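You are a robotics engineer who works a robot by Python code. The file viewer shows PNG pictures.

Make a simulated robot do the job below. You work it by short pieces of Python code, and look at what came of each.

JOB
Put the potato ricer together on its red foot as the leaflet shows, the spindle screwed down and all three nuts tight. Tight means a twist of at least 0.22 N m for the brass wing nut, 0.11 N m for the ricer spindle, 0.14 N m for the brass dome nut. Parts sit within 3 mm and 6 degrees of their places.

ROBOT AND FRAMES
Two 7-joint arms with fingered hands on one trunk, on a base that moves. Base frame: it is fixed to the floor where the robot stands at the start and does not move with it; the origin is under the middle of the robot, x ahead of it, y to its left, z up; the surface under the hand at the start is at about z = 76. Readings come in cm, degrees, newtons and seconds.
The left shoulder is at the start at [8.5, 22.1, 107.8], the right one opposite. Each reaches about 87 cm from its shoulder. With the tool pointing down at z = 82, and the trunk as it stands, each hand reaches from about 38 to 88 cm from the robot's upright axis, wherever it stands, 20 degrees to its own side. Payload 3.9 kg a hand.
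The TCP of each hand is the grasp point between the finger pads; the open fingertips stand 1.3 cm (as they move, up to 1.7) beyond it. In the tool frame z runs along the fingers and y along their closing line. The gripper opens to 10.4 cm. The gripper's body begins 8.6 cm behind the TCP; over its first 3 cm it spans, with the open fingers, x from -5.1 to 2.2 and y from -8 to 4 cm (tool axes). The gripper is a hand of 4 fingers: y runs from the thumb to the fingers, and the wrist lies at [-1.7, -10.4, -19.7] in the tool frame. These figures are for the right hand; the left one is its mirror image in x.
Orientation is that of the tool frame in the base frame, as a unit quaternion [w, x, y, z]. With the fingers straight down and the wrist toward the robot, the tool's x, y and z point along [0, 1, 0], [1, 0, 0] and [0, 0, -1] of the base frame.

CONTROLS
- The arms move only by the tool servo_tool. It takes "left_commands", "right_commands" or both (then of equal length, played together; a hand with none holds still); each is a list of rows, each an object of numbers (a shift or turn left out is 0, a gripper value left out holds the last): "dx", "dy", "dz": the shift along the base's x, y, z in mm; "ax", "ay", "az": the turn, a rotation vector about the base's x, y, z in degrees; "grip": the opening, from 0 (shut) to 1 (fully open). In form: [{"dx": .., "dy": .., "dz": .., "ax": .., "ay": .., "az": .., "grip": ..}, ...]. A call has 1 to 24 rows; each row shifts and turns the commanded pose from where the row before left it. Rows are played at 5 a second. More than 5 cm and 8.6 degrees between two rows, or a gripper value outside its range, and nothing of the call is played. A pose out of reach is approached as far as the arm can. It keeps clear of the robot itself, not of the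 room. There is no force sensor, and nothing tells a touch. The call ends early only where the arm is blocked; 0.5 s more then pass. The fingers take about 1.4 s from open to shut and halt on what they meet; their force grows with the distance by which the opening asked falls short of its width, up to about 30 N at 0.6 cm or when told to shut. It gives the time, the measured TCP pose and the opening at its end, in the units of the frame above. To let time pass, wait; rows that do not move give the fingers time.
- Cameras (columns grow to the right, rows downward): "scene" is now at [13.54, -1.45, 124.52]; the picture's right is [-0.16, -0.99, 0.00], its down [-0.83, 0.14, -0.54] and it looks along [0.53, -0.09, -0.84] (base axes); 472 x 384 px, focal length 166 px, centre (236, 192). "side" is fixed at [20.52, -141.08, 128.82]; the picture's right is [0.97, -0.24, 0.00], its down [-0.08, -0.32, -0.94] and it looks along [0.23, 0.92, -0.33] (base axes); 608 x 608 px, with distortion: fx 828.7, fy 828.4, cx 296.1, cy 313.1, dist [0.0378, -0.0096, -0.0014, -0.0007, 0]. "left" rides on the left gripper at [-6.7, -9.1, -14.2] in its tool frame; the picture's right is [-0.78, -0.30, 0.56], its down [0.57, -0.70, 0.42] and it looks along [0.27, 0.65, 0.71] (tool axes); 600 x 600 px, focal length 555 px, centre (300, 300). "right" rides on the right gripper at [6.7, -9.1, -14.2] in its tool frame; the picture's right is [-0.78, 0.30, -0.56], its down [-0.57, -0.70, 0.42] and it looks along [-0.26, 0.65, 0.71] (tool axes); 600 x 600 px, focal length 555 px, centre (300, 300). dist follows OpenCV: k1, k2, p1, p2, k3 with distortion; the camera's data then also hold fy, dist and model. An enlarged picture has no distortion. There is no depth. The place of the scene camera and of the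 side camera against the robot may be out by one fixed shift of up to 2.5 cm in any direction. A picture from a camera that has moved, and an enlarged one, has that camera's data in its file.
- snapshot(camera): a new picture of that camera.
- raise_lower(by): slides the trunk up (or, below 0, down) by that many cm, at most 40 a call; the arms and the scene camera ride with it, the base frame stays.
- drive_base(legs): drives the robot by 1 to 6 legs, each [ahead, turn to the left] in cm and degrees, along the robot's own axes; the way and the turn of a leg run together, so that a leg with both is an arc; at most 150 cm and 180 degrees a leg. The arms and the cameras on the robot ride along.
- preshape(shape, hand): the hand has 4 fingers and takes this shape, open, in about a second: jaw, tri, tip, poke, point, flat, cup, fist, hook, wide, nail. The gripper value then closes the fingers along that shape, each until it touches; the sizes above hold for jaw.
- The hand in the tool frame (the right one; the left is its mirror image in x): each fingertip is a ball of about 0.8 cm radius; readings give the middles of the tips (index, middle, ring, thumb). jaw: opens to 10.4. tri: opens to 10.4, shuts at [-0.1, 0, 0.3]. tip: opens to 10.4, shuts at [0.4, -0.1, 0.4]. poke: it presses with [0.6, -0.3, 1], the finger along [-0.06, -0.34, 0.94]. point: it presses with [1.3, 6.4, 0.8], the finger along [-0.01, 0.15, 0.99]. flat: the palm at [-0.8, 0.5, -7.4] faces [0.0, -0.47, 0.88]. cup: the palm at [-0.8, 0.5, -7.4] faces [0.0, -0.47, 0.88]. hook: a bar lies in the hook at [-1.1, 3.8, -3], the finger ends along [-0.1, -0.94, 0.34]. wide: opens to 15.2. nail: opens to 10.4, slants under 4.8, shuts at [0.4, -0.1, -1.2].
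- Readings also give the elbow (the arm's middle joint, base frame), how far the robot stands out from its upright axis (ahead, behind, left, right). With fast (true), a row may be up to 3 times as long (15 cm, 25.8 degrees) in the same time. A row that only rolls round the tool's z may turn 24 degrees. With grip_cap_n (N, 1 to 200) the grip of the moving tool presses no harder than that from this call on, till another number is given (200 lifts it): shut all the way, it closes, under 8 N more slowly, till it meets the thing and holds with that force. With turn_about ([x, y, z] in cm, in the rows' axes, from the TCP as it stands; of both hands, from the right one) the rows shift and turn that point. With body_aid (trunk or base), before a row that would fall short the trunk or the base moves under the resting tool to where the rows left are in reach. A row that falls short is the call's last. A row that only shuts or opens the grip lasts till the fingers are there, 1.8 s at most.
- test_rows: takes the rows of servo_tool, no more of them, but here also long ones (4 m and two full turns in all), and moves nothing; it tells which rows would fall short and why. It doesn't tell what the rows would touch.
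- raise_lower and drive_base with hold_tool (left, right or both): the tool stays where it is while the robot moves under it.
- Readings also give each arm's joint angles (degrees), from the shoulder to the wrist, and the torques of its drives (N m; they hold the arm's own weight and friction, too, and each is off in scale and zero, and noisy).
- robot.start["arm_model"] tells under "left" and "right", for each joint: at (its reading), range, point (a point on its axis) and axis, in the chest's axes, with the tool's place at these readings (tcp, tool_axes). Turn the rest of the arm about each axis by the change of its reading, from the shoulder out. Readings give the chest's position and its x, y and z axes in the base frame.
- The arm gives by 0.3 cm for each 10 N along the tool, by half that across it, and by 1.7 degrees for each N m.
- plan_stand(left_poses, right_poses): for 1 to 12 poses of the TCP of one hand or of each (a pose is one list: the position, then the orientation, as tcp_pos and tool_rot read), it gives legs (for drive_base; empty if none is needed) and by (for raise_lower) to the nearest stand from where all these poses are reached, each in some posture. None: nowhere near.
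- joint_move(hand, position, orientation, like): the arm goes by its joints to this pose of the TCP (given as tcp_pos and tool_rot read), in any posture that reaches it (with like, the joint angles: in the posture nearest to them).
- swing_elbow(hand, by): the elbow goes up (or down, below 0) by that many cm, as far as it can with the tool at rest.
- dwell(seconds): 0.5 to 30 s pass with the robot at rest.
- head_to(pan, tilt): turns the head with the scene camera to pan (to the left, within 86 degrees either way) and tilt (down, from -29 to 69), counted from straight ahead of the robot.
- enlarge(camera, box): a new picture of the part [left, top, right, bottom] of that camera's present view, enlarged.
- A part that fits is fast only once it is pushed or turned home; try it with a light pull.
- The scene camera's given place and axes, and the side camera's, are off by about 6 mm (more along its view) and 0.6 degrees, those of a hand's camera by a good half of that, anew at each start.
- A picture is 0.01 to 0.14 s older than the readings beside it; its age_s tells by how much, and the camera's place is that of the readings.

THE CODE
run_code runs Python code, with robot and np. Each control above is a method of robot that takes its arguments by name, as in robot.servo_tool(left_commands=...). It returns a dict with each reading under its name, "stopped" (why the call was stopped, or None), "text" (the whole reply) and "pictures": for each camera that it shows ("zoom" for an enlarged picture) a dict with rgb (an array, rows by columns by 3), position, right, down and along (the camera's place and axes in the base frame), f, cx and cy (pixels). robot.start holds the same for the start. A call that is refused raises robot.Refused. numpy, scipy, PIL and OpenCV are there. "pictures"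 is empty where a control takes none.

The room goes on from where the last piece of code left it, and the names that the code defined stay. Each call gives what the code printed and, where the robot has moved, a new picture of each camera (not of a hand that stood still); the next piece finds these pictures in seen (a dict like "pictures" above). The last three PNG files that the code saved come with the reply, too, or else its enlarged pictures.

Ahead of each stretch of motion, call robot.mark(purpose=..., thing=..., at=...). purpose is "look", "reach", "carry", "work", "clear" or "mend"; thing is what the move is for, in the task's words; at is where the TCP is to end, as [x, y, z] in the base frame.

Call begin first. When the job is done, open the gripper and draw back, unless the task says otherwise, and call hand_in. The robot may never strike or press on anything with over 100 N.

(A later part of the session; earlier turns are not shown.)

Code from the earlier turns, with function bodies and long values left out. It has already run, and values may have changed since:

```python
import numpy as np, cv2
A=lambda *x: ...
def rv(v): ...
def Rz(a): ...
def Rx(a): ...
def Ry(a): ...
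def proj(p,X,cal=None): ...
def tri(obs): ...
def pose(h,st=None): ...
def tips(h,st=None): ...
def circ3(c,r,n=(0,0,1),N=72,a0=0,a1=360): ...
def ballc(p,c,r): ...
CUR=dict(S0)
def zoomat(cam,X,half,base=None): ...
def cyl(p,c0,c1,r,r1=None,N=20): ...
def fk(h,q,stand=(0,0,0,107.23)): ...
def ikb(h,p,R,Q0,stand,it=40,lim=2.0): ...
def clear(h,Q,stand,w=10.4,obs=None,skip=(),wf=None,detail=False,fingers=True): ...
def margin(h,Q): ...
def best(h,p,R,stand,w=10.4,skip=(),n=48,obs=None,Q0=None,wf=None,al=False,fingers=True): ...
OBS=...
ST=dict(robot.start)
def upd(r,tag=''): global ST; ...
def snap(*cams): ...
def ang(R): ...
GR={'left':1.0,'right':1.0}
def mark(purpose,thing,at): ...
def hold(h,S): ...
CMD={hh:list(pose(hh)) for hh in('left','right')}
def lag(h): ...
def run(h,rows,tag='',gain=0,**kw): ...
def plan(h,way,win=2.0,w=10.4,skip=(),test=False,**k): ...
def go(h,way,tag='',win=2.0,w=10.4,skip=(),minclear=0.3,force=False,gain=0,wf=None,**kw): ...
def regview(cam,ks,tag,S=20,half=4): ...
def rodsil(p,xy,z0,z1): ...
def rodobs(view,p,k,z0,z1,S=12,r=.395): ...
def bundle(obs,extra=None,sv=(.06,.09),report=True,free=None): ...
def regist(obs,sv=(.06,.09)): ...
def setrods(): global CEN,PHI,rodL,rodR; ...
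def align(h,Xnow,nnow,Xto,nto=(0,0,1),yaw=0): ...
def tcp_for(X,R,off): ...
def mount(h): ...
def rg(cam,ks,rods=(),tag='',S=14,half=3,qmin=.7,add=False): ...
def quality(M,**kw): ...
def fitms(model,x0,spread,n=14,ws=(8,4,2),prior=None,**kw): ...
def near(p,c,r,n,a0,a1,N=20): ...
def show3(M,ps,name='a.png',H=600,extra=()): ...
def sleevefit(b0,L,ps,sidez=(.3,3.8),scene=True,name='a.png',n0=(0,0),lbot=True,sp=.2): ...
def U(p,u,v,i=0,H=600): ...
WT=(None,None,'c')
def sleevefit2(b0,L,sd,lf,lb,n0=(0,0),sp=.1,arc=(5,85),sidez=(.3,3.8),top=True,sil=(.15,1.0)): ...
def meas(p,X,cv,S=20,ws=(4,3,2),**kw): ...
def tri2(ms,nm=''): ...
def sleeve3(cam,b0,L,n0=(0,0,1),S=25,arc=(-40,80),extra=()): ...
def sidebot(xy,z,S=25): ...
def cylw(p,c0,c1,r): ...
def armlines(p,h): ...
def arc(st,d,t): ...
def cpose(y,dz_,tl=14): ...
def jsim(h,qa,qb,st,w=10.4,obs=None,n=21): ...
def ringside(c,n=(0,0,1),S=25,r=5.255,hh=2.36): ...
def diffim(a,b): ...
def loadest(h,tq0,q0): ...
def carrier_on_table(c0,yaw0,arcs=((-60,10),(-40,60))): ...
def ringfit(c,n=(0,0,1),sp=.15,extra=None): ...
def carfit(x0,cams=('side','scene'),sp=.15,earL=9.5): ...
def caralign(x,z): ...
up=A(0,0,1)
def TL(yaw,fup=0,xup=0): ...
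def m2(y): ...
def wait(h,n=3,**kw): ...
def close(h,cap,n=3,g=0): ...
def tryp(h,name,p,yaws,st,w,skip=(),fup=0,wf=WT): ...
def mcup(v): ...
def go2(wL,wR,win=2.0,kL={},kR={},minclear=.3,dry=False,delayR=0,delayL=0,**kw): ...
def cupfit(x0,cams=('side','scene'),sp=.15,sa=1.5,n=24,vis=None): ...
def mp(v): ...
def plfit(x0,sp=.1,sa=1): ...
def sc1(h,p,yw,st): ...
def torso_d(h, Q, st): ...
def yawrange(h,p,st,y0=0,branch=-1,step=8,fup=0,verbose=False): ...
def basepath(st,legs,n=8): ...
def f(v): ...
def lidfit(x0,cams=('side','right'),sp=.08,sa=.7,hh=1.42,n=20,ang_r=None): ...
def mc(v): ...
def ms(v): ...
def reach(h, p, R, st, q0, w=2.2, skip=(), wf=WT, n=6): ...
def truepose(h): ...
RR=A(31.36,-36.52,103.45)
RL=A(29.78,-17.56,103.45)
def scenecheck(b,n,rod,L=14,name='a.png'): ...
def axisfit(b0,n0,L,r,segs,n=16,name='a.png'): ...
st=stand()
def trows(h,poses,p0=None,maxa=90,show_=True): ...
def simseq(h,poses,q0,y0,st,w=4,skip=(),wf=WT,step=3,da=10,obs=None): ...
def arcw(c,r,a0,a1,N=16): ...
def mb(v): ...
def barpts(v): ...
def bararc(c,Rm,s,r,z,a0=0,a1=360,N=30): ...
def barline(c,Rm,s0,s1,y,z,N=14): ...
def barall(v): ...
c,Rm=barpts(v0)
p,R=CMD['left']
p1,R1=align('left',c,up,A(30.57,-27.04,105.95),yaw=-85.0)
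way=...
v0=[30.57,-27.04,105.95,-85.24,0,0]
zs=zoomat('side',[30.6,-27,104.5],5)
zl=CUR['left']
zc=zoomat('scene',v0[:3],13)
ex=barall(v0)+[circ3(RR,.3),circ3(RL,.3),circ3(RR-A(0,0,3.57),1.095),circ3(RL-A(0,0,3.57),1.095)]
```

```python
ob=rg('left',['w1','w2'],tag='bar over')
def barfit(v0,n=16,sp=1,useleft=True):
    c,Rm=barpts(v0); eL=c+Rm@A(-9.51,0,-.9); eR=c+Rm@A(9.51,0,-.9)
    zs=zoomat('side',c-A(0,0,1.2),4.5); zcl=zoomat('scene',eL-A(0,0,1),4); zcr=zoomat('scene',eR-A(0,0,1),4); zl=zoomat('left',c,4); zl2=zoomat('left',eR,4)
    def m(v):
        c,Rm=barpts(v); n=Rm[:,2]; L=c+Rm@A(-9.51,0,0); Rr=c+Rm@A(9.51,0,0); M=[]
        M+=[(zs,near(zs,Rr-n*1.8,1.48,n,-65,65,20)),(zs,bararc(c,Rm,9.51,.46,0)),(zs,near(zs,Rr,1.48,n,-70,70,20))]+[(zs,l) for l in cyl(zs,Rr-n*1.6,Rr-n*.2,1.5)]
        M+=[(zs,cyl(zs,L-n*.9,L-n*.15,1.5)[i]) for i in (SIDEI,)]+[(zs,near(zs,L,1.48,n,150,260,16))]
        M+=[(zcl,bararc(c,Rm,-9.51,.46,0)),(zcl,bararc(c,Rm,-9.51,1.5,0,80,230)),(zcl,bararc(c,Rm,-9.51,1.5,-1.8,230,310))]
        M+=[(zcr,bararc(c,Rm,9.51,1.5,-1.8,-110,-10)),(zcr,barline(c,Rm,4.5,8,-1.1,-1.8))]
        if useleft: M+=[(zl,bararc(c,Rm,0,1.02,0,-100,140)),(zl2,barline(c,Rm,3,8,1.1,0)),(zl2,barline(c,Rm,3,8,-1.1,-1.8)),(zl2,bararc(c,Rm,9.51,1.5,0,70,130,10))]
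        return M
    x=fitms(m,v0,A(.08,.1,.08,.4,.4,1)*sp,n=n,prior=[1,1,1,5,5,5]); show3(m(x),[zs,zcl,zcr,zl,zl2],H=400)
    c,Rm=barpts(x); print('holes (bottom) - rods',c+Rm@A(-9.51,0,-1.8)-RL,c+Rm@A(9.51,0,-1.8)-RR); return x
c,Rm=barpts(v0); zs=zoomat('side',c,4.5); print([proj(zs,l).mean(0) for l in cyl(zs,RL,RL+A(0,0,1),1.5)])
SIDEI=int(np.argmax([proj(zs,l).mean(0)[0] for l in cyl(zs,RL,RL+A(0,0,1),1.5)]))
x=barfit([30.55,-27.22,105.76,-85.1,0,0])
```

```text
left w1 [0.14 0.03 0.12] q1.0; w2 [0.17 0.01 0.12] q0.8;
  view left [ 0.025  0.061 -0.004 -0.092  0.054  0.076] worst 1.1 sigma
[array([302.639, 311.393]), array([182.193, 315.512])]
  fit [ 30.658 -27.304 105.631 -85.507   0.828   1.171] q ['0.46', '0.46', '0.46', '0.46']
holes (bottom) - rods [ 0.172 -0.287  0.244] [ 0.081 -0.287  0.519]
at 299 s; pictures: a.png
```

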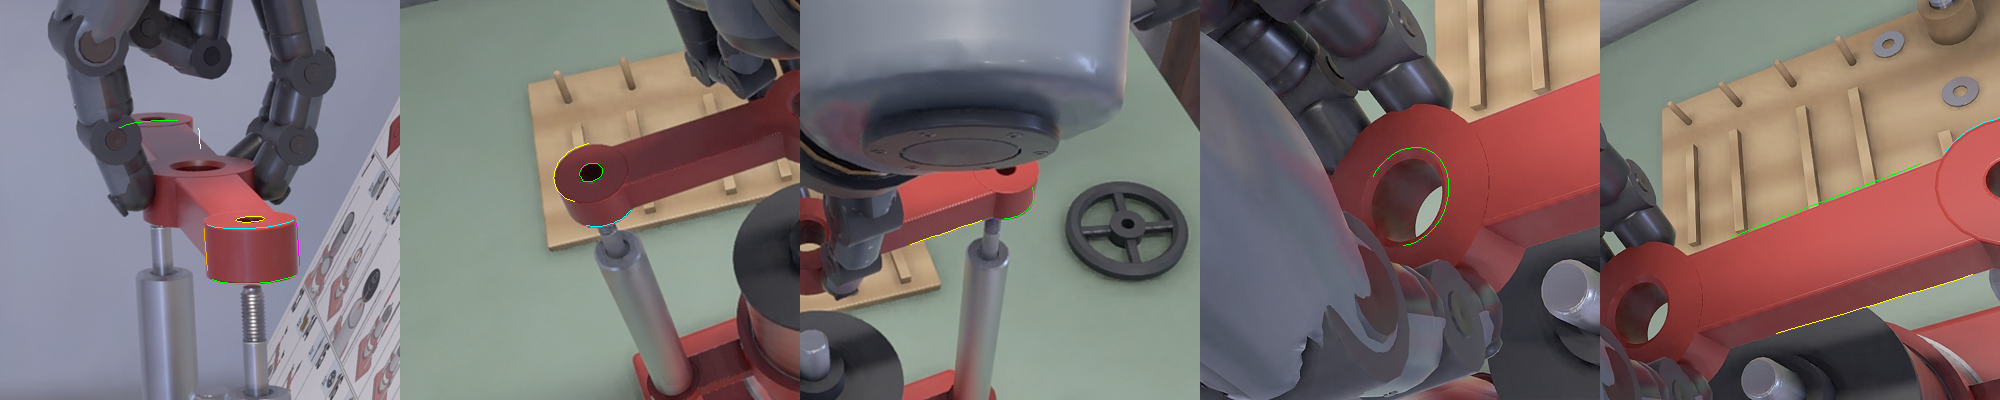

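```python
Lt=A(RL[0],RL[1]-.2,105.78); Rt_=A(RR[0],RR[1]-.2,105.76)
zsl=zoomat('side',Lt-A(0,0,1.5),3.5); zsr=zoomat('side',Rt_-A(0,0,1.5),3.5); zcl=zoomat('scene',Lt-A(0,0,3),5); zcr=zoomat('scene',Rt_-A(0,0,3),5)
def mL(v):
    X=A(*v); return [(zsl,circ3(X,.46)),(zsl,near(zsl,X,1.48,up,110,215,16)),(zsl,cyl(zsl,X-A(0,0,.55),X-A(0,0,.1),1.5)[SIDEI]),(zcl,circ3(X,.46)),(zcl,arcw(X,1.49,0,230,30)),(zcl,arcw(X-A(0,0,1.8),1.49,130,230))]
def mR(v):
    X=A(*v); return [(zsr,circ3(X,.46)),(zsr,near(zsr,X,1.48,up,-70,70,16)),(zsr,near(zsr,X-A(0,0,1.8),1.48,up,-70,70,16))]+[(zsr,l) for l in cyl(zsr,X-A(0,0,1.6),X-A(0,0,.2),1.5)]+[(zcr,arcw(X,.46,110,260)),(zcr,arcw(X-A(0,0,1.8),1.49,150,265)),(zcr,arcw(X,1.49,150,265))]
xl=fitms(mL,Lt,[.08,.1,.08],n=16); xr=fitms(mR,Rt_,[.08,.1,.08],n=16)
def mrod(z,zz,rod): return lambda v:[(z,l) for l in cyl(z,A(v[0],v[1],95.5),A(v[0],v[1],99.4),1.095)]+[(zz,l) for l in cyl(zz,A(v[0],v[1],100.2),A(v[0],v[1],101.5),.395)]+[(z,l) for l in cyl(z,A(v[0],v[1],100.6),A(v[0],v[1],102.0),.395)]
rl=fitms(mrod(zcl,zsl,RL),RL[:2],[.05,.08],n=8); rr=fitms(mrod(zcr,zsr,RR),RR[:2],[.05,.08],n=8)
print('L',xl[:2]-rl,xl[2],'R',xr[:2]-rr,xr[2],'len',np.linalg.norm(xl-xr),np.linalg.norm(rl-rr))
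show3(mL(xl)+mR(xr)+mrod(zcl,zsl,RL)(rl)+mrod(zcr,zsr,RR)(rr),[zsl,zsr,zcl,zcr],H=500)
```

```text
fit [ 29.677 -17.86  105.822] q ['0.76', '0.76', '0.76', '0.76']
  fit [ 31.357 -36.799 105.774] q ['0.65', '0.65', '0.65', '0.65']
  fit [ 29.775 -17.593] q ['0.59', '0.59', '0.59', '0.59']
  fit [ 31.376 -36.463] q ['0.62', '0.62', '0.62', '0.62']
L [-0.099 -0.267] 105.82186878994226 R [-0.018 -0.336] 105.77444080188901 len 19.01372270635409 18.937528800942694
at 299 s; pictures: a.png
```

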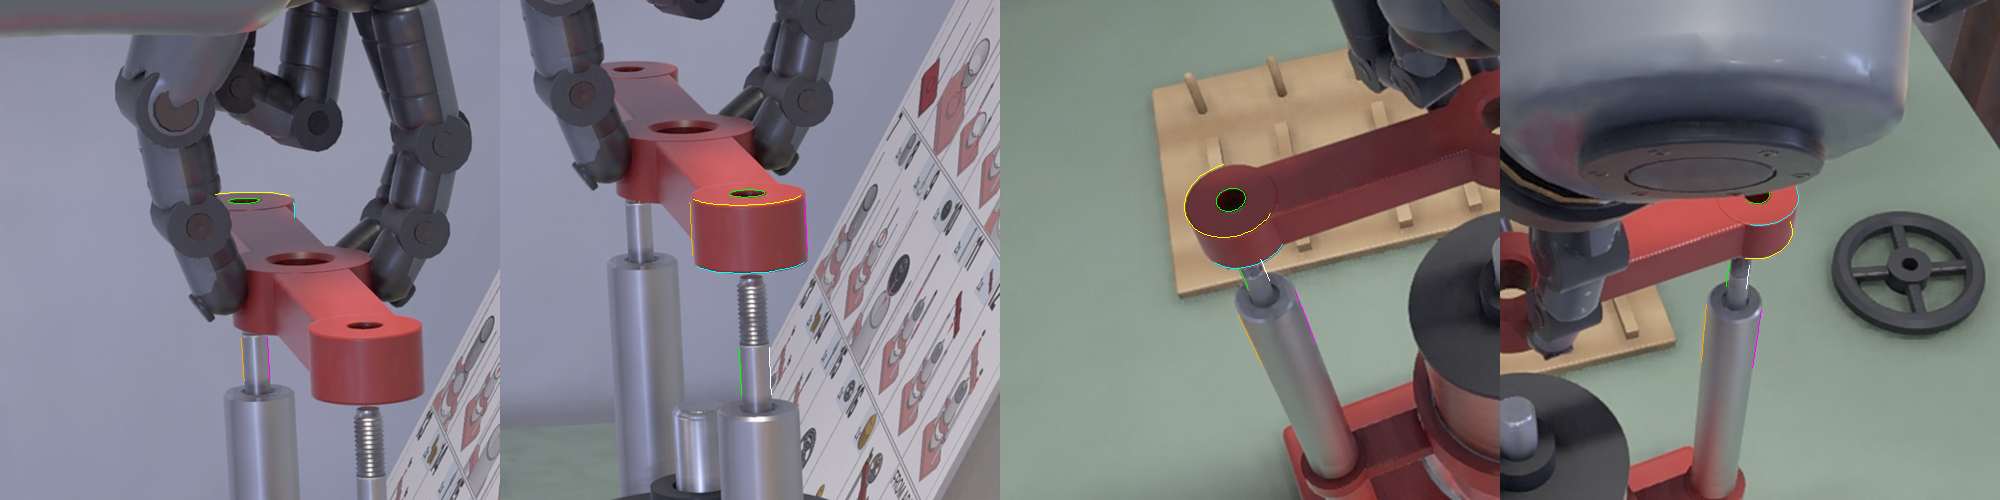

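```python
rows=[dict(dx=.55,dy=2.9,az=-.27,dz=-1.5),dict(dz=-1.5),dict(dz=-2),dict(dz=-3),dict(dz=-4),dict(dz=-4)]
run('left',rows,'bar start')
snap('side','left','scene')
def barends(z,sp=.08):
    global zsl,zsr,zcl,zcr
    Lt=A(RL[0],RL[1],z); Rt_=A(RR[0],RR[1],z)
    zsl=zoomat('side',Lt-A(0,0,1.5),3.5); zsr=zoomat('side',Rt_-A(0,0,1.5),3.5); zcl=zoomat('scene',Lt-A(0,0,3),5); zcr=zoomat('scene',Rt_-A(0,0,3),5)
    xl=fitms(mL,Lt,[sp,sp,sp],n=14); xr=fitms(mR,Rt_,[sp,sp,sp],n=14)
    print('L',xl[:2]-RL[:2],xl[2],'R',xr[:2]-RR[:2],xr[2]); show3(mL(xl)+mR(xr),[zsl,zsr,zcl,zcr],H=500); return xl,xr
xl,xr=barends(105.8-1.6); print(pose('left')[0],CMD['left'][0])
```

```text
[bar start] lag [ 0.02 -0.13 -0.06] [-0.09  0.07 -0.1 ] w 2.85
  fit [ 29.868 -17.509 104.105] q ['0.67', '0.67', '0.67', '0.67']
  fit [ 31.456 -36.45  104.304] q ['0.53', '0.53', '0.53', '0.53']
L [0.088 0.051] 104.1047405750056 R [0.096 0.07 ] 104.30416483731244
[ 30.66 -27.03 104.07] [ 30.638 -26.899 104.13 ]
at 300 s; pictures: scene, left, side, a.png
```

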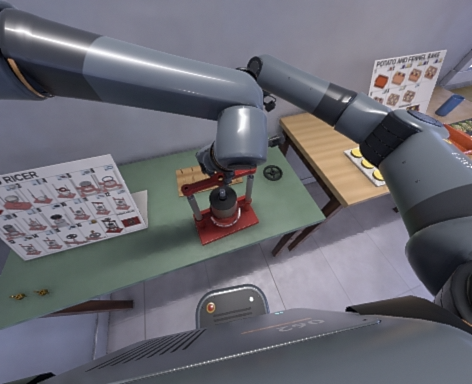

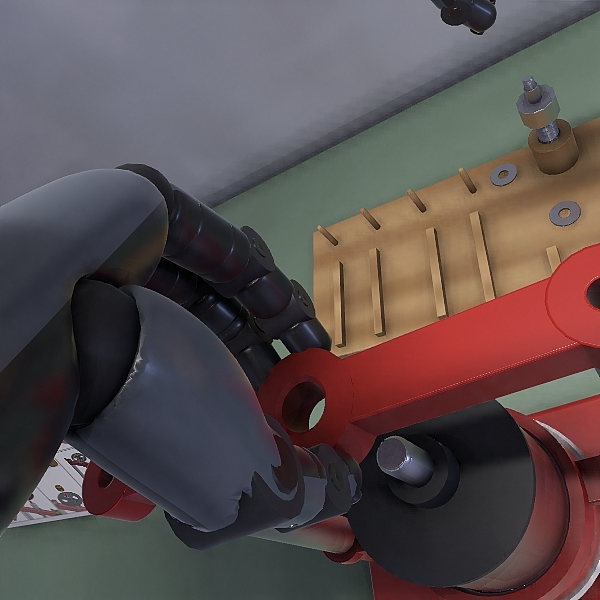

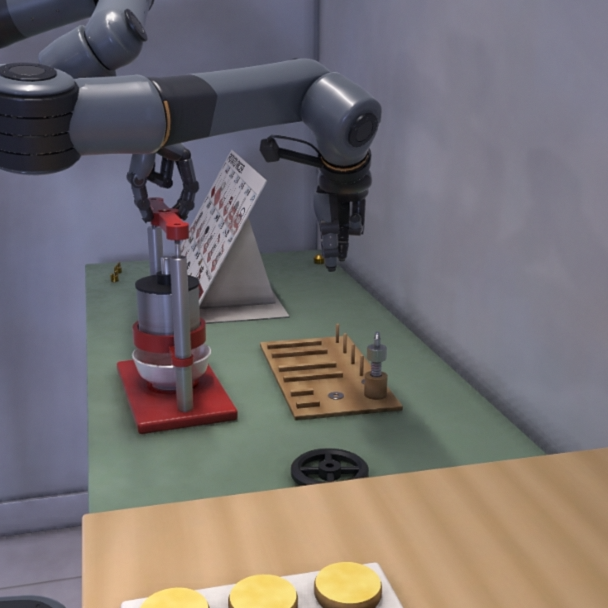

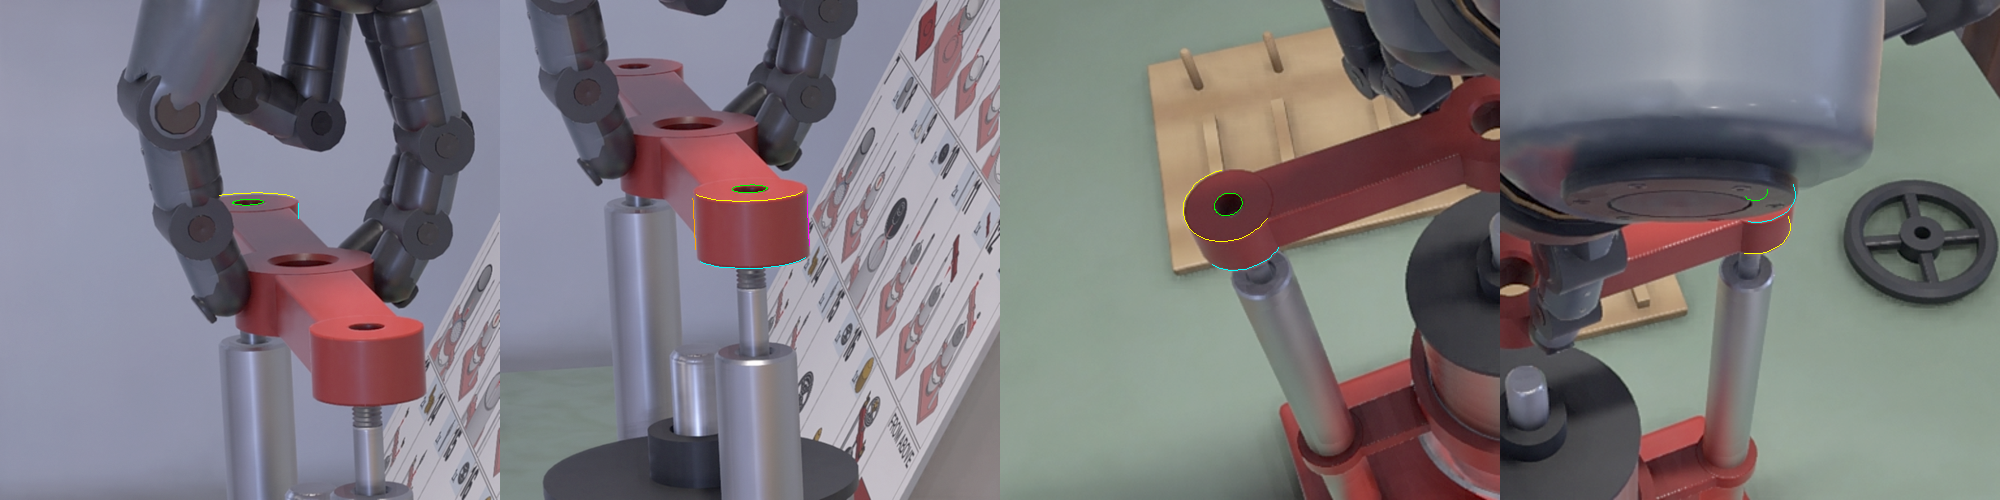

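```python
rows=[dict(dx=-.8,dy=-.5,dz=-2,ax=.3),dict(dz=-3.5),dict(dz=-4.5),dict(dz=-5),dict(dz=-5),dict(dz=-3.5),dict(dz=-2.2)]
run('left',rows,'bar down')
snap('side','left','scene')
xl,xr=barends(101.7); print(pose('left')[0],CMD['left'][0])
```

```text
[bar down] lag [ 0.17 -0.15 -0.04] [ 0.18  0.08 -0.03] w 2.85
  fit [ 29.851 -17.553 101.648] q ['0.52', '0.52', '0.51', '0.51']
  fit [ 31.463 -36.296 101.617] q ['0.47', '0.47', '0.47', '0.47']
L [0.071 0.007] 101.64756766537394 R [0.103 0.224] 101.61729792649126
[ 30.73 -27.1  101.52] [ 30.558 -26.949 101.56 ]
at 302 s; pictures: scene, left, side, a.png
```

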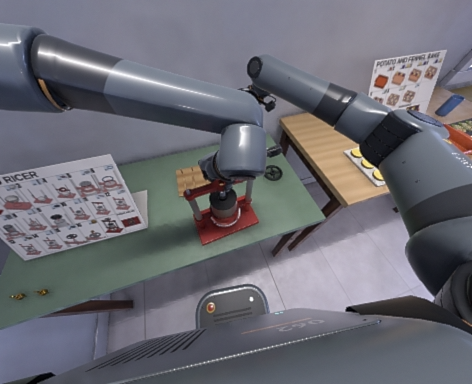

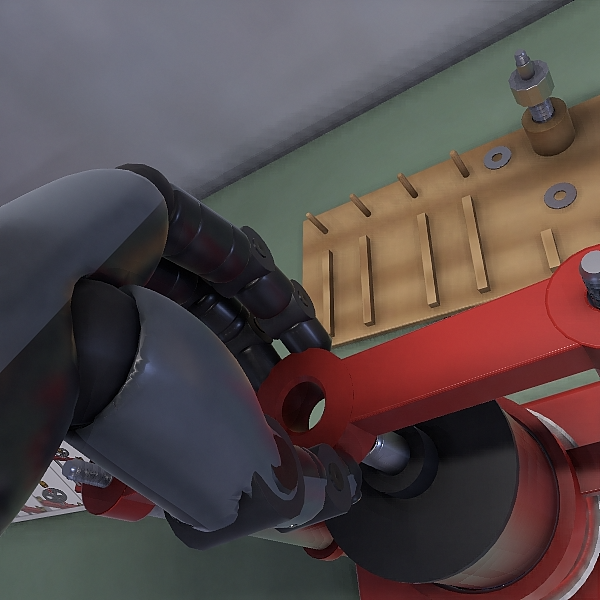

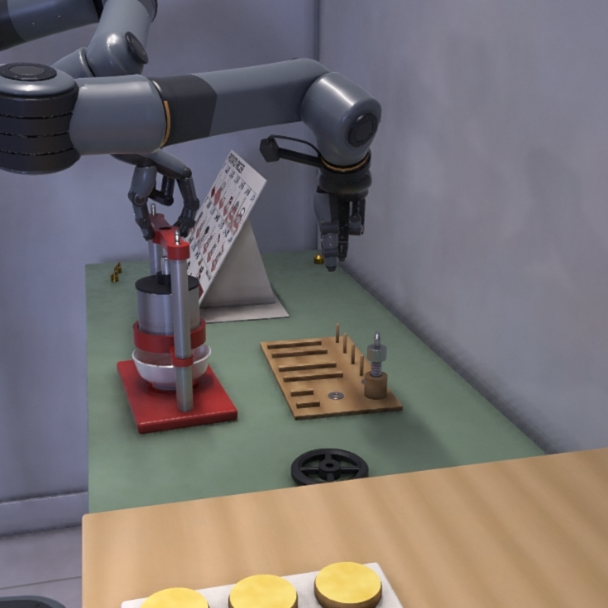

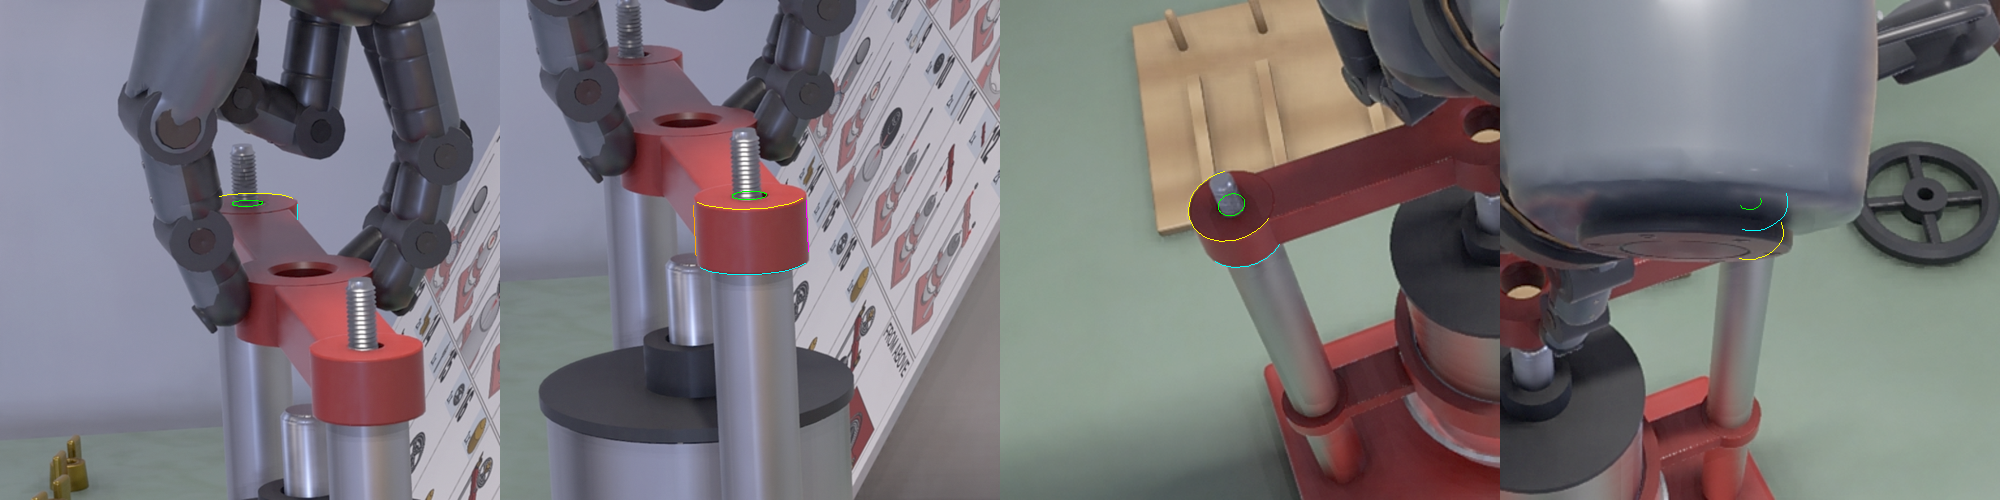

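```python
OBS['bar']=('b',A(30.6,-27.04,100.75),A(1.5,11,.9),Rz(4.78)); OBS['boss']=('c',30.6,-27.04,99.85,101.65,2.0)
zs=zoomat('side',[24.6,40,77],4); zc=zoomat('scene',[24.6,40,77],4)
from PIL import Image
def crop(z,X,hw,sz=700):
    u,v=proj(z,A(*X)); im=Image.fromarray(z['rgb']).crop((int(u-hw),int(v-hw),int(u+hw),int(v+hw))).resize((sz,sz),Image.LANCZOS)
    return Image.fromarray((255*(np.asarray(im)/255.)**.7).astype('uint8'))
a=crop(zs,[24.6,40,77],110); b_=crop(zc,[24.6,40,77],130)
im=Image.new('RGB',(1400,700)); im.paste(a,(0,0)); im.paste(b_,(700,0)); im.save('a.png')
```

```text
at 302 s; pictures: a.png
```

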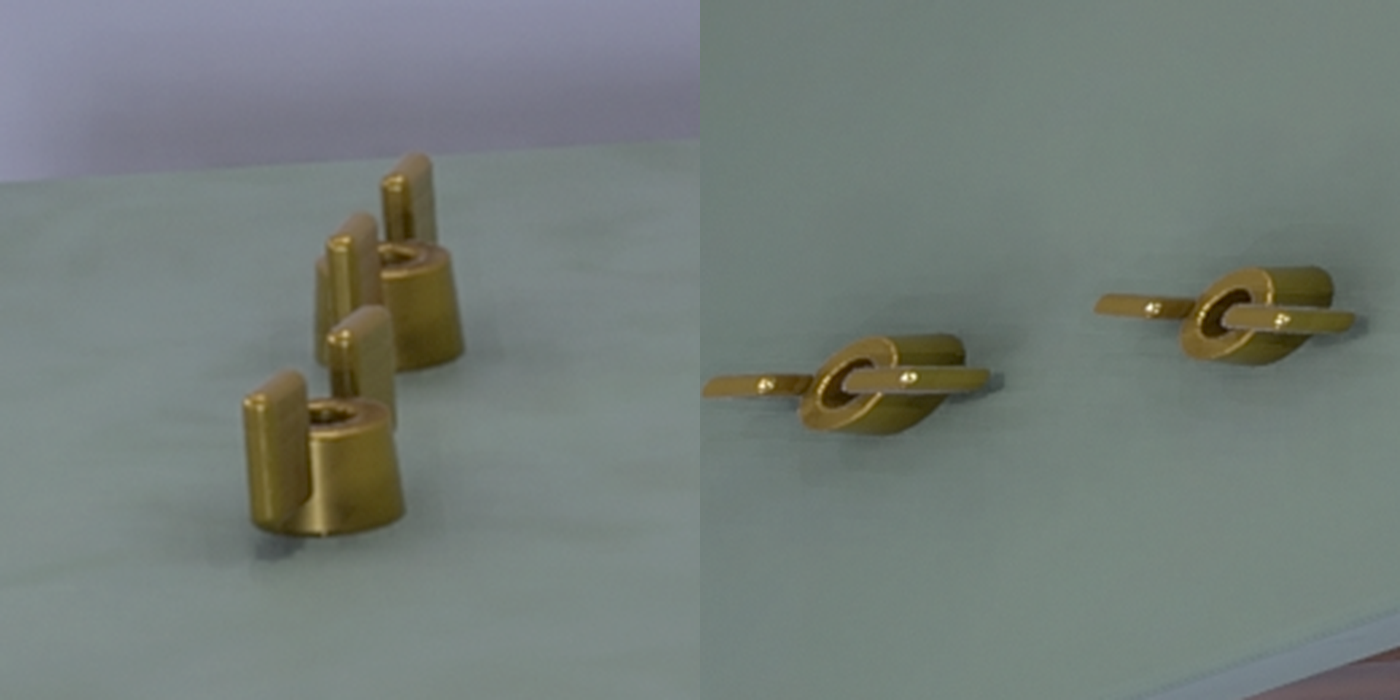

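```python
WN=dict(rb=.95,rt=.8,h=1.15,r0=.65,r1=2.1,z0=.45,z1=2.0,t=.18)
def wnlines(c,yaw,d=None,Rm=None):
    d=d or WN; Rm=Rz(yaw) if Rm is None else Rm; c=np.asarray(c,float); L=[]
    t=np.radians(np.linspace(0,360,37))
    L+=[np.c_[r*np.cos(t),r*np.sin(t),np.full(37,z)] for r,z in((d['rb'],0),(d['rt'],d['h']),(.42,d['h']))]
    for s in(1,-1):
        for y in(d['t'],-d['t']):
            L.append(np.array([[s*d['r0'],y,d['h']],[s*d['r0'],y,d['z1']],[s*d['r1'],y,d['z1']],[s*d['r1'],y,d['z0']],[s*d['rb'],y,d['z0']]]))
    return [c+l@Rm.T for l in L]
def pxof(z,X,hw,sz,uv): 
    u,v=proj(z,A(*X)); return A(int(u-hw)+uv[0]*2*hw/sz,int(v-hw)+uv[1]*2*hw/sz)
C0=[24.6,40,77]
def tp(us,uc): return tri([(zs,pxof(zs,C0,110,700,us)),(zc,pxof(zc,C0,130,700,(uc[0]-700,uc[1])))])
print('n1 hub top',tp((330,414),(1228,314)))
print('n1 near wing top outer',tp((257,396),(1282,320)),'far wing top outer',tp((378,310),(1100,303)))
print('n2 hub top',tp((392,258),(848,385)))
print('n2 near wing',tp((339,236),(908,378)),'far',tp((420,157),(705,386)))
```

```text
n1 hub top (array([24.216, 36.69 , 77.179]), [0.044450724748443284, 0.04445072474843189])
n1 near wing top outer (array([23.435, 34.87 , 77.986]), [0.004517640512515167, 0.004517640512527278]) far wing top outer (array([24.918, 38.441, 77.917]), [0.0020240773917992805, 0.0020240773917879658])
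n2 hub top (array([25.189, 43.522, 77.124]), [0.03799475755665932, 0.03799475755665705])
n2 near wing (array([24.595, 41.513, 78.002]), [0.005758242364058119, 0.005758242364050215]) far (array([25.698, 45.333, 77.89 ]), [0.024382927886152348, 0.024382927886153913])
at 302 s; pictures: none, as the robot has not moved
```

```python
hold('left',None)
N1=A(24.19,36.68,76.03); N2=A(25.17,43.47,76.03)
p,R=CMD['left']
mark('clear','red cross bar',[24.3,36.6,94])
run('left',[dict(grip=.52)],'open')
way=[dict(p=p+A(0,0,4.5),R=R,v=3),dict(p=A(30.5,-18,108),R=TL(45,0,0),g=.52),dict(p=A(29.5,8,105),R=TL(105,0,0),g=.36),dict(p=A(24.3,36.6,94),R=TL(157.5,0,0),g=.36)]
rows,out=plan('left',way,w=5.2,wf=WT,skip=('bar','boss'),test=True)
```

```text
[open] lag [-0.09 -0.09 -0.05] [ 0.05 -0.1  -0.03] w 5.41
sim: rows 22 min clear 3.2 rodL at row 7.0 end clear 11.6 support min margin 6 max err 0.01 q end [  78.  110. -114.   89.  -85.   90.  -24.] 
test: every row is in reach
at 304 s; pictures: scene, left, side
```

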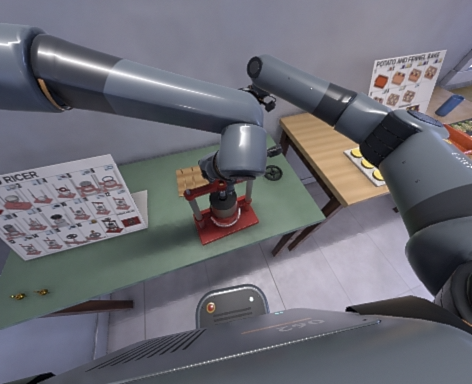

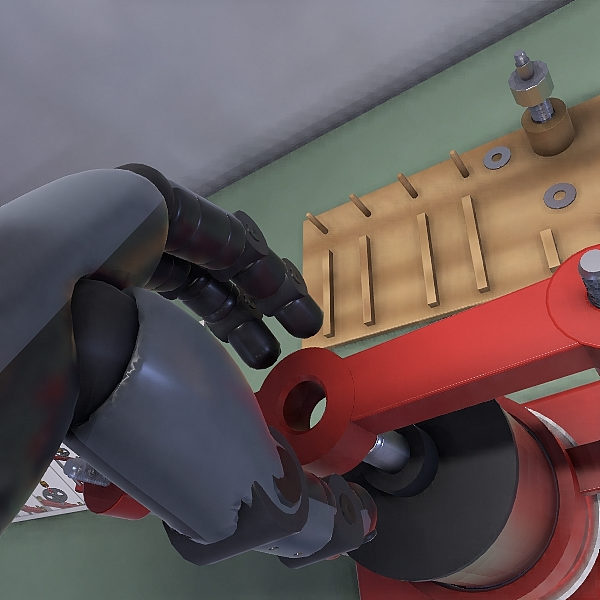

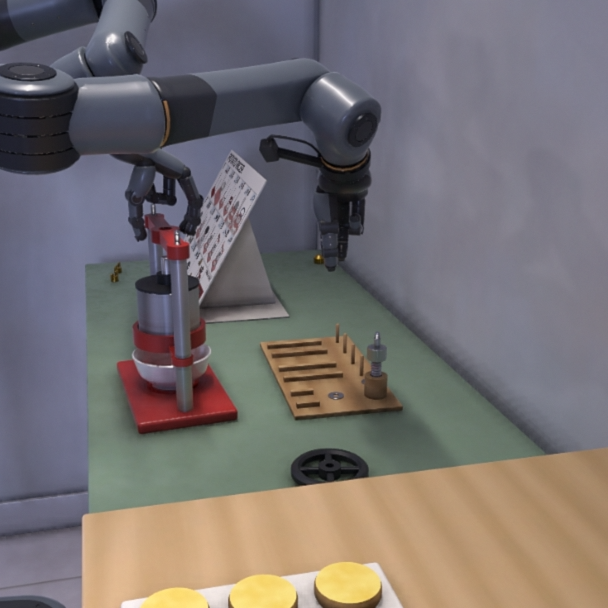

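```python
mark('reach','washer',[53.7,-35.3,78.3])
r=upd(robot.preshape(shape='nail',hand='right'),'nail'); GR['right']=1.0; print(r['text'][:100], ST['right_width'])
pt,Rt=pose('right'); print(((tips('right')-pt)@Rt).round(2))
snap('side','left','scene','right')
zs=zoomat('side',pt+A(0,0,3),8); zc=zoomat('scene',pt+A(0,0,3),9); zl=zoomat('left',pt,8)
show3([(z,ballc(z,t,.75)) for z in (zs,zc,zl) for t in tips('right')],[zs,zc,zl])
```

```text
time: 304.7
left_tcp_pos: [30.49, -27.04, 101.49]
left_tool_rot: [-0.001, 0.576, 0.818, 0.003]
left_ 9.21
[[ 1.21  5.67  0.2 ]
 [-1.17 -0.29 -4.4 ]
 [-2.92 -0.7  -5.4 ]
 [-0.03 -6.01  0.13]]
at 305 s; pictures: scene, right, side, a.png
```

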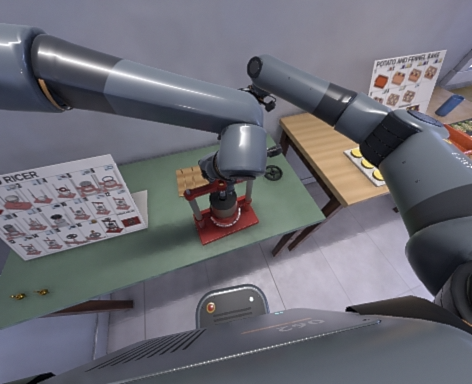

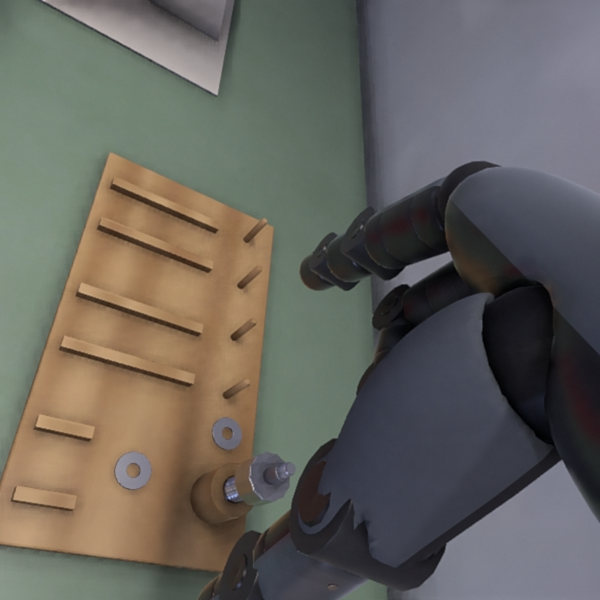

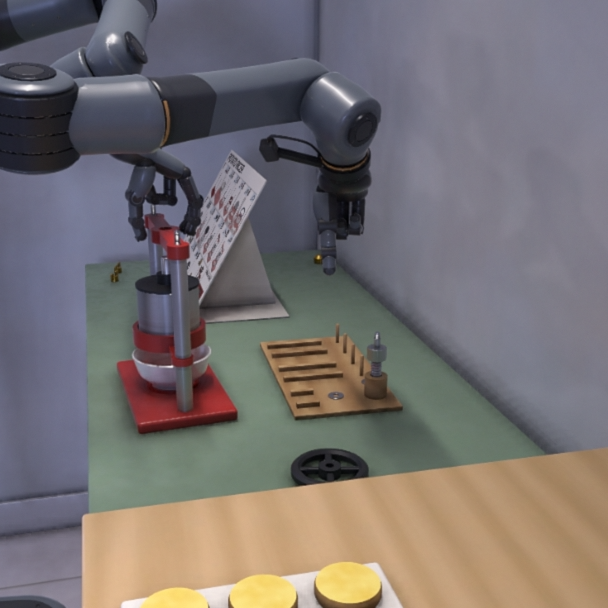

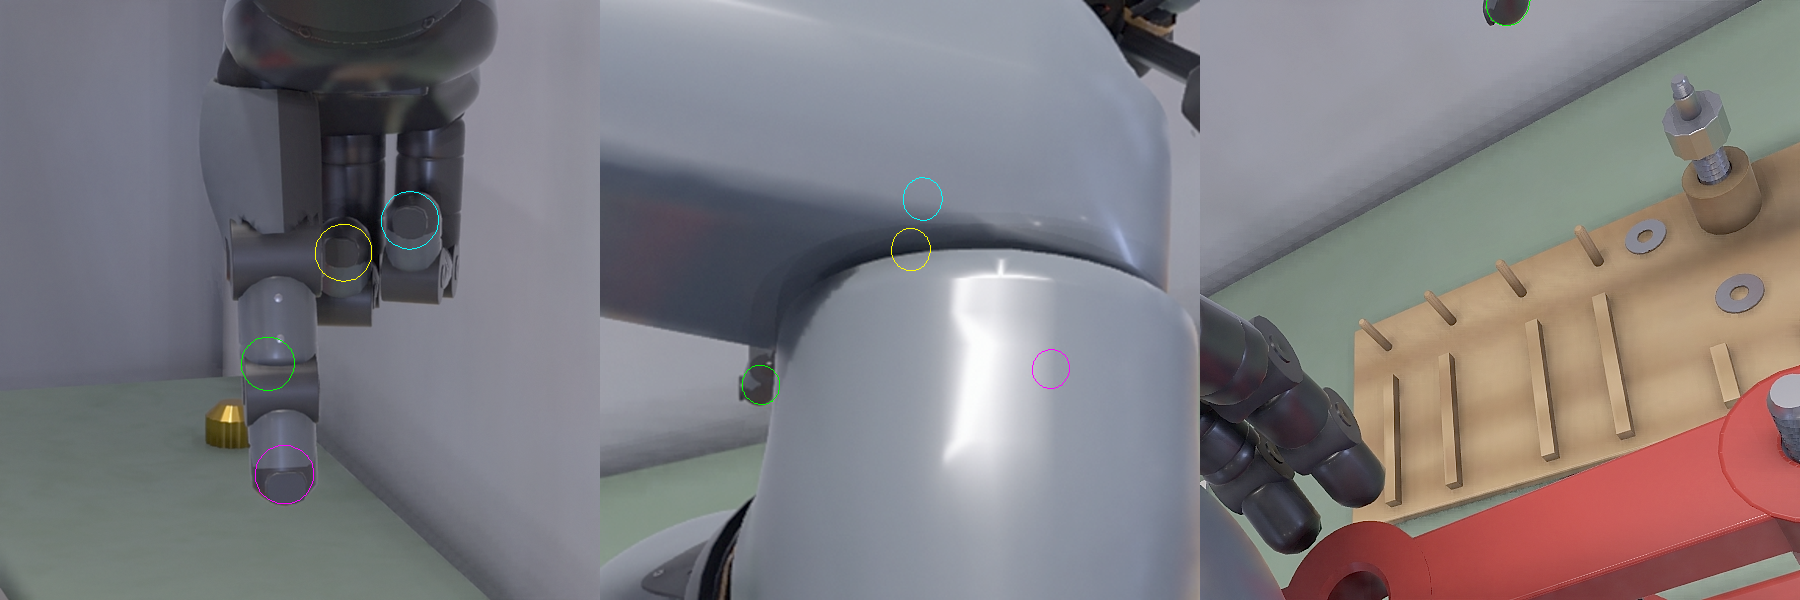

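```python
print(ST['stands out'],ST['trunk travel left (down, up)'],st)
W1=A(60.12,-31.64,76.9); W2=A(53.69,-35.30,76.9)
RIC={k:OBS[k] for k in('rodL','rodR','lL','lR','bar','wall','leaflet','cyl')}
def seqeval(h,poses,q0,st,w=3,step=3,da=10,obs=RIC,wf=WT):
    q=np.array(q0,float); p,R=fk(h,q,st)[:2]; out=[]
    for pp,Rt in poses:
        a=ang(Rt@R.T); n=int(max(1,np.linalg.norm(A(*pp)-p)/step,np.linalg.norm(a)/da)); Q=[];E=[]
        for k in range(1,n+1):
            qq,e=ikb(h,p+(A(*pp)-p)*k/n,rv(a*k/n)@R,q,st,lim=.5); q=qq[0]; Q.append(q); E.append(e[0])
        c,kk=clear(h,Q,st,w,obs,(),wf,fingers=False); out.append((max(E),c.min(),margin(h,Q).min())); p,R=A(*pp),Rt
    return np.array(out),q
qR=np.array(ST['right_joint angles'],float)
print(TL(35,0,-15)[:,2].round(2), TL(35,0,15)[:,2].round(2))
for d in (0,6,10,14):
  for tz in (120,124,130,136):
    s=arc(st,d,0); s=(s[0],s[1],s[2],tz)
    r2,_=seqeval('right',[(W2+A(0,0,12),TL(85,0,-12)),(W2,TL(85,0,-12)),(W2+A(-3,0,25),TL(85,0,-12)),(RR+A(0,0,1),TL(85,0,-12))],qR,s)
    r1,_=seqeval('right',[(W1+A(0,0,12),TL(35,0,-15)),(W1,TL(35,0,-15)),(W1+A(-3,0,25),TL(50,0,-15)),(RL+A(0,0,1),TL(80,0,-15))],qR,s)
    print(d,tz,'w2 pick e%.1f c%.1f m%.0f place e%.1f m%.0f | w1 pick e%.1f c%.1f m%.0f place e%.1f m%.0f'%(*r2[1],r2[3,0],r2[3,2],*r1[1],r1[3,0],r1[3,2]))
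```

```text
[72.1, 24.2, 30.9, 43.0] [-69.3, 24.7] (-12.57, -17.19, np.float64(-8.563631200074916), 124.0)
[ 0.15 -0.21 -0.97] [-0.15  0.21 -0.97]
0 120 w2 pick e0.0 c4.6 m44 place e0.0 m11 | w1 pick e0.0 c-2.5 m42 place e0.0 m7
0 124 w2 pick e0.1 c2.8 m19 place e0.0 m11 | w1 pick e0.0 c-3.1 m31 place e0.0 m7
0 130 w2 pick e3.6 c2.5 m19 place e18.4 m0 | w1 pick e2.1 c-1.7 m17 place e0.0 m11
0 136 w2 pick e7.0 c1.4 m28 place e17.1 m0 | w1 pick e6.5 c-0.1 m2 place e0.0 m16
6 120 w2 pick e0.0 c7.1 m57 place e0.1 m0 | w1 pick e0.0 c1.3 m53 place e0.0 m0
6 124 w2 pick e0.0 c6.8 m57 place e0.0 m0 | w1 pick e0.0 c0.4 m48 place e0.0 m0
6 130 w2 pick e0.0 c6.2 m47 place e0.0 m0 | w1 pick e0.0 c-1.5 m38 place e0.0 m1
6 136 w2 pick e1.7 c4.8 m28 place e0.0 m5 | w1 pick e1.0 c-0.5 m2 place e0.0 m9
10 120 w2 pick e0.0 c8.0 m46 place e3.2 m0 | w1 pick e0.0 c3.0 m49 place e1.3 m0
10 124 w2 pick e0.0 c7.8 m50 place e5.7 m0 | w1 pick e0.0 c2.2 m54 place e0.0 m0
10 130 w2 pick e0.0 c7.5 m56 place e6.5 m0 | w1 pick e0.0 c0.7 m46 place e0.0 m0
10 136 w2 pick e0.0 c7.2 m45 place e0.0 m0 | w1 pick e0.0 c-1.3 m33 place e0.0 m2
14 120 w2 pick e0.0 c8.6 m35 place e4.0 m0 | w1 pick e0.0 c4.2 m40 place e3.7 m0
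14 124 w2 pick e0.0 c8.5 m39 place e6.6 m0 | w1 pick e0.0 c3.6 m45 place e0.0 m0
14 130 w2 pick e0.0 c8.3 m47 place e4.4 m0 | w1 pick e0.0 c2.2 m50 place e0.0 m0
14 136 w2 pick e0.0 c8.3 m54 place e1.7 m0 | w1 pick e0.0 c0.5 m40 place e0.0 m0
at 305 s; pictures: none, as the robot has not moved
```

```python
for nm in ('armsph','spheres','sph','bodysph','armspheres'):
    if nm in globals(): print(nm)
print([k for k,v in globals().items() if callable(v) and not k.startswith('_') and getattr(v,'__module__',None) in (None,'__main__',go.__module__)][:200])
print(ST['right_elbow'],ST['right_joint angles'])
for h,pp,Rt,nm in(('right',W1,TL(35,0,-15),'R35'),('right',W1,TL(45,0,-15),'R45'),('left',W1,TL(-30,0,0),'L-30'),('left',W1,TL(-40,0,0),'L-40')):
  for tz in (112,116,120,124):
    s=(st[0],st[1],st[2],tz)
    r=best(h,pp,Rt,s,3,(),n=40,wf=WT,al=True,obs=RIC)
    if r is None: print(nm,tz,None); continue
    Q,c,kk,mg=r; i=np.where(mg>8,c,-99).argmax(); print(nm,tz,Q[i].round(),'c %.1f %s m %.0f'%(c[i],kk[i],mg[i]),'elbow',fk(h,Q[i],s)[2][3].round(1))
```

```text
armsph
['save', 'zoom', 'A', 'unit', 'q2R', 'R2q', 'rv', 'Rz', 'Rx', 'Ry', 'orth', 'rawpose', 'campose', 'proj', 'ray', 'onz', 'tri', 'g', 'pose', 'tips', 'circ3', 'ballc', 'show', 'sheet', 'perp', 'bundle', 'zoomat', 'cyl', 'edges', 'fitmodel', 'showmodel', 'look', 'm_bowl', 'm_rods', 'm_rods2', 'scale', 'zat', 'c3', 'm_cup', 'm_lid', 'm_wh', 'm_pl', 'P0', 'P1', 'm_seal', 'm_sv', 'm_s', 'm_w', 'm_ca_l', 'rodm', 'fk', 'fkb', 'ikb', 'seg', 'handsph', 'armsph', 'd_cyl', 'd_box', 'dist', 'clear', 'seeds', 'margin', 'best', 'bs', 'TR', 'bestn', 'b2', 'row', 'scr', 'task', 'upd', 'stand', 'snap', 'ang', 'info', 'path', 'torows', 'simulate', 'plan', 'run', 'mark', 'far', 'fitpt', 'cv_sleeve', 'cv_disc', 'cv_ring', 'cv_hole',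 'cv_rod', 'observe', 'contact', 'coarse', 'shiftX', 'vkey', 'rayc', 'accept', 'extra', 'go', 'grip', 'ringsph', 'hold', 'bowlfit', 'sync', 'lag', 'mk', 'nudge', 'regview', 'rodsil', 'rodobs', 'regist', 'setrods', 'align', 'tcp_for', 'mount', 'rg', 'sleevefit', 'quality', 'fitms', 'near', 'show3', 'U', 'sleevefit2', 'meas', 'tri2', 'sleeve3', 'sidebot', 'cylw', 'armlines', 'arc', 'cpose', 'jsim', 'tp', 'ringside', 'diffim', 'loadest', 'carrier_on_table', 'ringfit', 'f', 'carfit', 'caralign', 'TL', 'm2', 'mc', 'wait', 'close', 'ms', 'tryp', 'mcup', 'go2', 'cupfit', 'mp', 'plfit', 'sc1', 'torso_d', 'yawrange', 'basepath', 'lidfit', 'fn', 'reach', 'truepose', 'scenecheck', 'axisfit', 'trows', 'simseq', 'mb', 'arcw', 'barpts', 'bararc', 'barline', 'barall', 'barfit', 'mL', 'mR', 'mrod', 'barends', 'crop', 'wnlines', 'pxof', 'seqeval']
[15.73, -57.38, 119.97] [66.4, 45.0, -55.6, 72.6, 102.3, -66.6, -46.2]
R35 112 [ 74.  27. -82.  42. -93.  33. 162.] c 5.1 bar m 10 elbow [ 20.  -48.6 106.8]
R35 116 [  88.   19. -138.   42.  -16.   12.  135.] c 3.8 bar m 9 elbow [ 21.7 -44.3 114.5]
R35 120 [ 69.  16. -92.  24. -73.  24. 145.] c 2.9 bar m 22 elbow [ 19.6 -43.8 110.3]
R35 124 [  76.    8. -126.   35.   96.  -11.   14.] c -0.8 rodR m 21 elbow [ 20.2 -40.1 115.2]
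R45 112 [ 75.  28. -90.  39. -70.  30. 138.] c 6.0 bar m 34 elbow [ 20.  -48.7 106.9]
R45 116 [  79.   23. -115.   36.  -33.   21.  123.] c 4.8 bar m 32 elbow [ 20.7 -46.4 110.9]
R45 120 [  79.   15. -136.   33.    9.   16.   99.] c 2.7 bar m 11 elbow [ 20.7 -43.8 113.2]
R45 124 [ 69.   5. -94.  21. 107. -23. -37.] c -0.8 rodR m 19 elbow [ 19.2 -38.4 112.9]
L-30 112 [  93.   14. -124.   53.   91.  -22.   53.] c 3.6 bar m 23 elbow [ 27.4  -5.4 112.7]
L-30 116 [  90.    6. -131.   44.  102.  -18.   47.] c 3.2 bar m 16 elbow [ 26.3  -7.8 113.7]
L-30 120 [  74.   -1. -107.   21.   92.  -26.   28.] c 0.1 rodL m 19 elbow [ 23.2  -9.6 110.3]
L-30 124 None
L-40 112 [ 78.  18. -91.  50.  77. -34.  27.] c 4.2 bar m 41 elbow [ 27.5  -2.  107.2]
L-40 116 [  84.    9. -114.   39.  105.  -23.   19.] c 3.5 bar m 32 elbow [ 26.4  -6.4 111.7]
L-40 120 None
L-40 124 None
at 305 s; pictures: none, as the robot has not moved
```

```python
for tz in (110,113,116):
  for y1 in (40,50):
    s=(st[0],st[1],st[2],tz)
    seq=[(W2+A(0,0,12),TL(85,0,-12)),(W2,TL(85,0,-12)),(W2+A(-3,-3,25),TL(95,0,-12)),(RR+A(0,0,1),TL(110,0,-12)),(W1+A(-8,-3,24),TL(70,0,-15)),(W1+A(0,0,12),TL(y1,0,-15)),(W1,TL(y1,0,-15)),(W1+A(-3,0,25),TL(60,0,-15)),(RL+A(0,0,1),TL(100,0,-15))]
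    r,q=seqeval('right',seq,qR,s)
    print(tz,y1,' | '.join('e%.1f c%.1f m%.0f'%tuple(x) for x in r))
for tz in (113,124,135,147):
    s=(st[0],st[1],st[2],tz)
    print(tz,'L rodL',yawrange('left',(29.78,-17.56,103.6),s,90,1),'L rodR',yawrange('left',(31.36,-36.52,103.6),s,90,1),'R cen',yawrange('right',(30.6,-27.04,106),s,90,-1),'R rodR',yawrange('right',(31.36,-36.52,103.6),s,90,-1))
```

```text
110 40 e0.0 c9.1 m47 | e0.0 c5.9 m49 | e0.0 c6.4 m30 | e0.0 c7.8 m27 | e0.0 c7.8 m30 | e0.0 c3.0 m54 | e0.0 c0.0 m53 | e0.0 c0.2 m52 | e0.0 c7.7 m17
110 50 e0.0 c9.1 m47 | e0.0 c5.9 m49 | e0.0 c6.4 m30 | e0.0 c7.8 m27 | e0.0 c7.8 m30 | e0.0 c4.1 m53 | e0.0 c1.0 m53 | e0.0 c1.0 m51 | e0.0 c7.7 m17
113 40 e0.0 c9.4 m49 | e0.0 c5.7 m52 | e0.0 c6.3 m33 | e0.0 c7.8 m25 | e0.0 c7.8 m28 | e0.0 c3.3 m55 | e0.0 c-0.3 m50 | e0.0 c-0.1 m54 | e0.0 c7.7 m15
113 50 e0.0 c9.4 m49 | e0.0 c5.7 m52 | e0.0 c6.3 m33 | e0.0 c7.8 m25 | e0.0 c7.8 m28 | e0.0 c4.4 m56 | e0.0 c0.4 m50 | e0.0 c0.7 m53 | e0.0 c7.7 m15
116 40 e0.0 c9.7 m52 | e0.0 c5.3 m53 | e0.0 c6.2 m35 | e0.0 c7.8 m24 | e0.0 c7.8 m27 | e0.0 c3.4 m55 | e0.0 c-1.0 m47 | e0.0 c-0.5 m51 | e0.0 c7.7 m14
116 50 e0.0 c9.7 m52 | e0.0 c5.3 m53 | e0.0 c6.2 m35 | e0.0 c7.8 m24 | e0.0 c7.8 m27 | e0.0 c4.6 m56 | e0.0 c-0.3 m47 | e0.0 c0.4 m51 | e0.0 c7.7 m14
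113 L rodL [298, -54] L rodR [122, -70] R cen [242, -126] R rodR [234, -142]
124 L rodL [290, -46] L rodR [322, -70] R cen [258, 26] R rodR [242, 26]
135 L rodL [418, -174] L rodR None R cen [258, -62] R rodR [242, -86]
147 L rodL [322, -158] L rodR None R cen [258, -94] R rodR [250, -110]
at 305 s; pictures: none, as the robot has not moved
```

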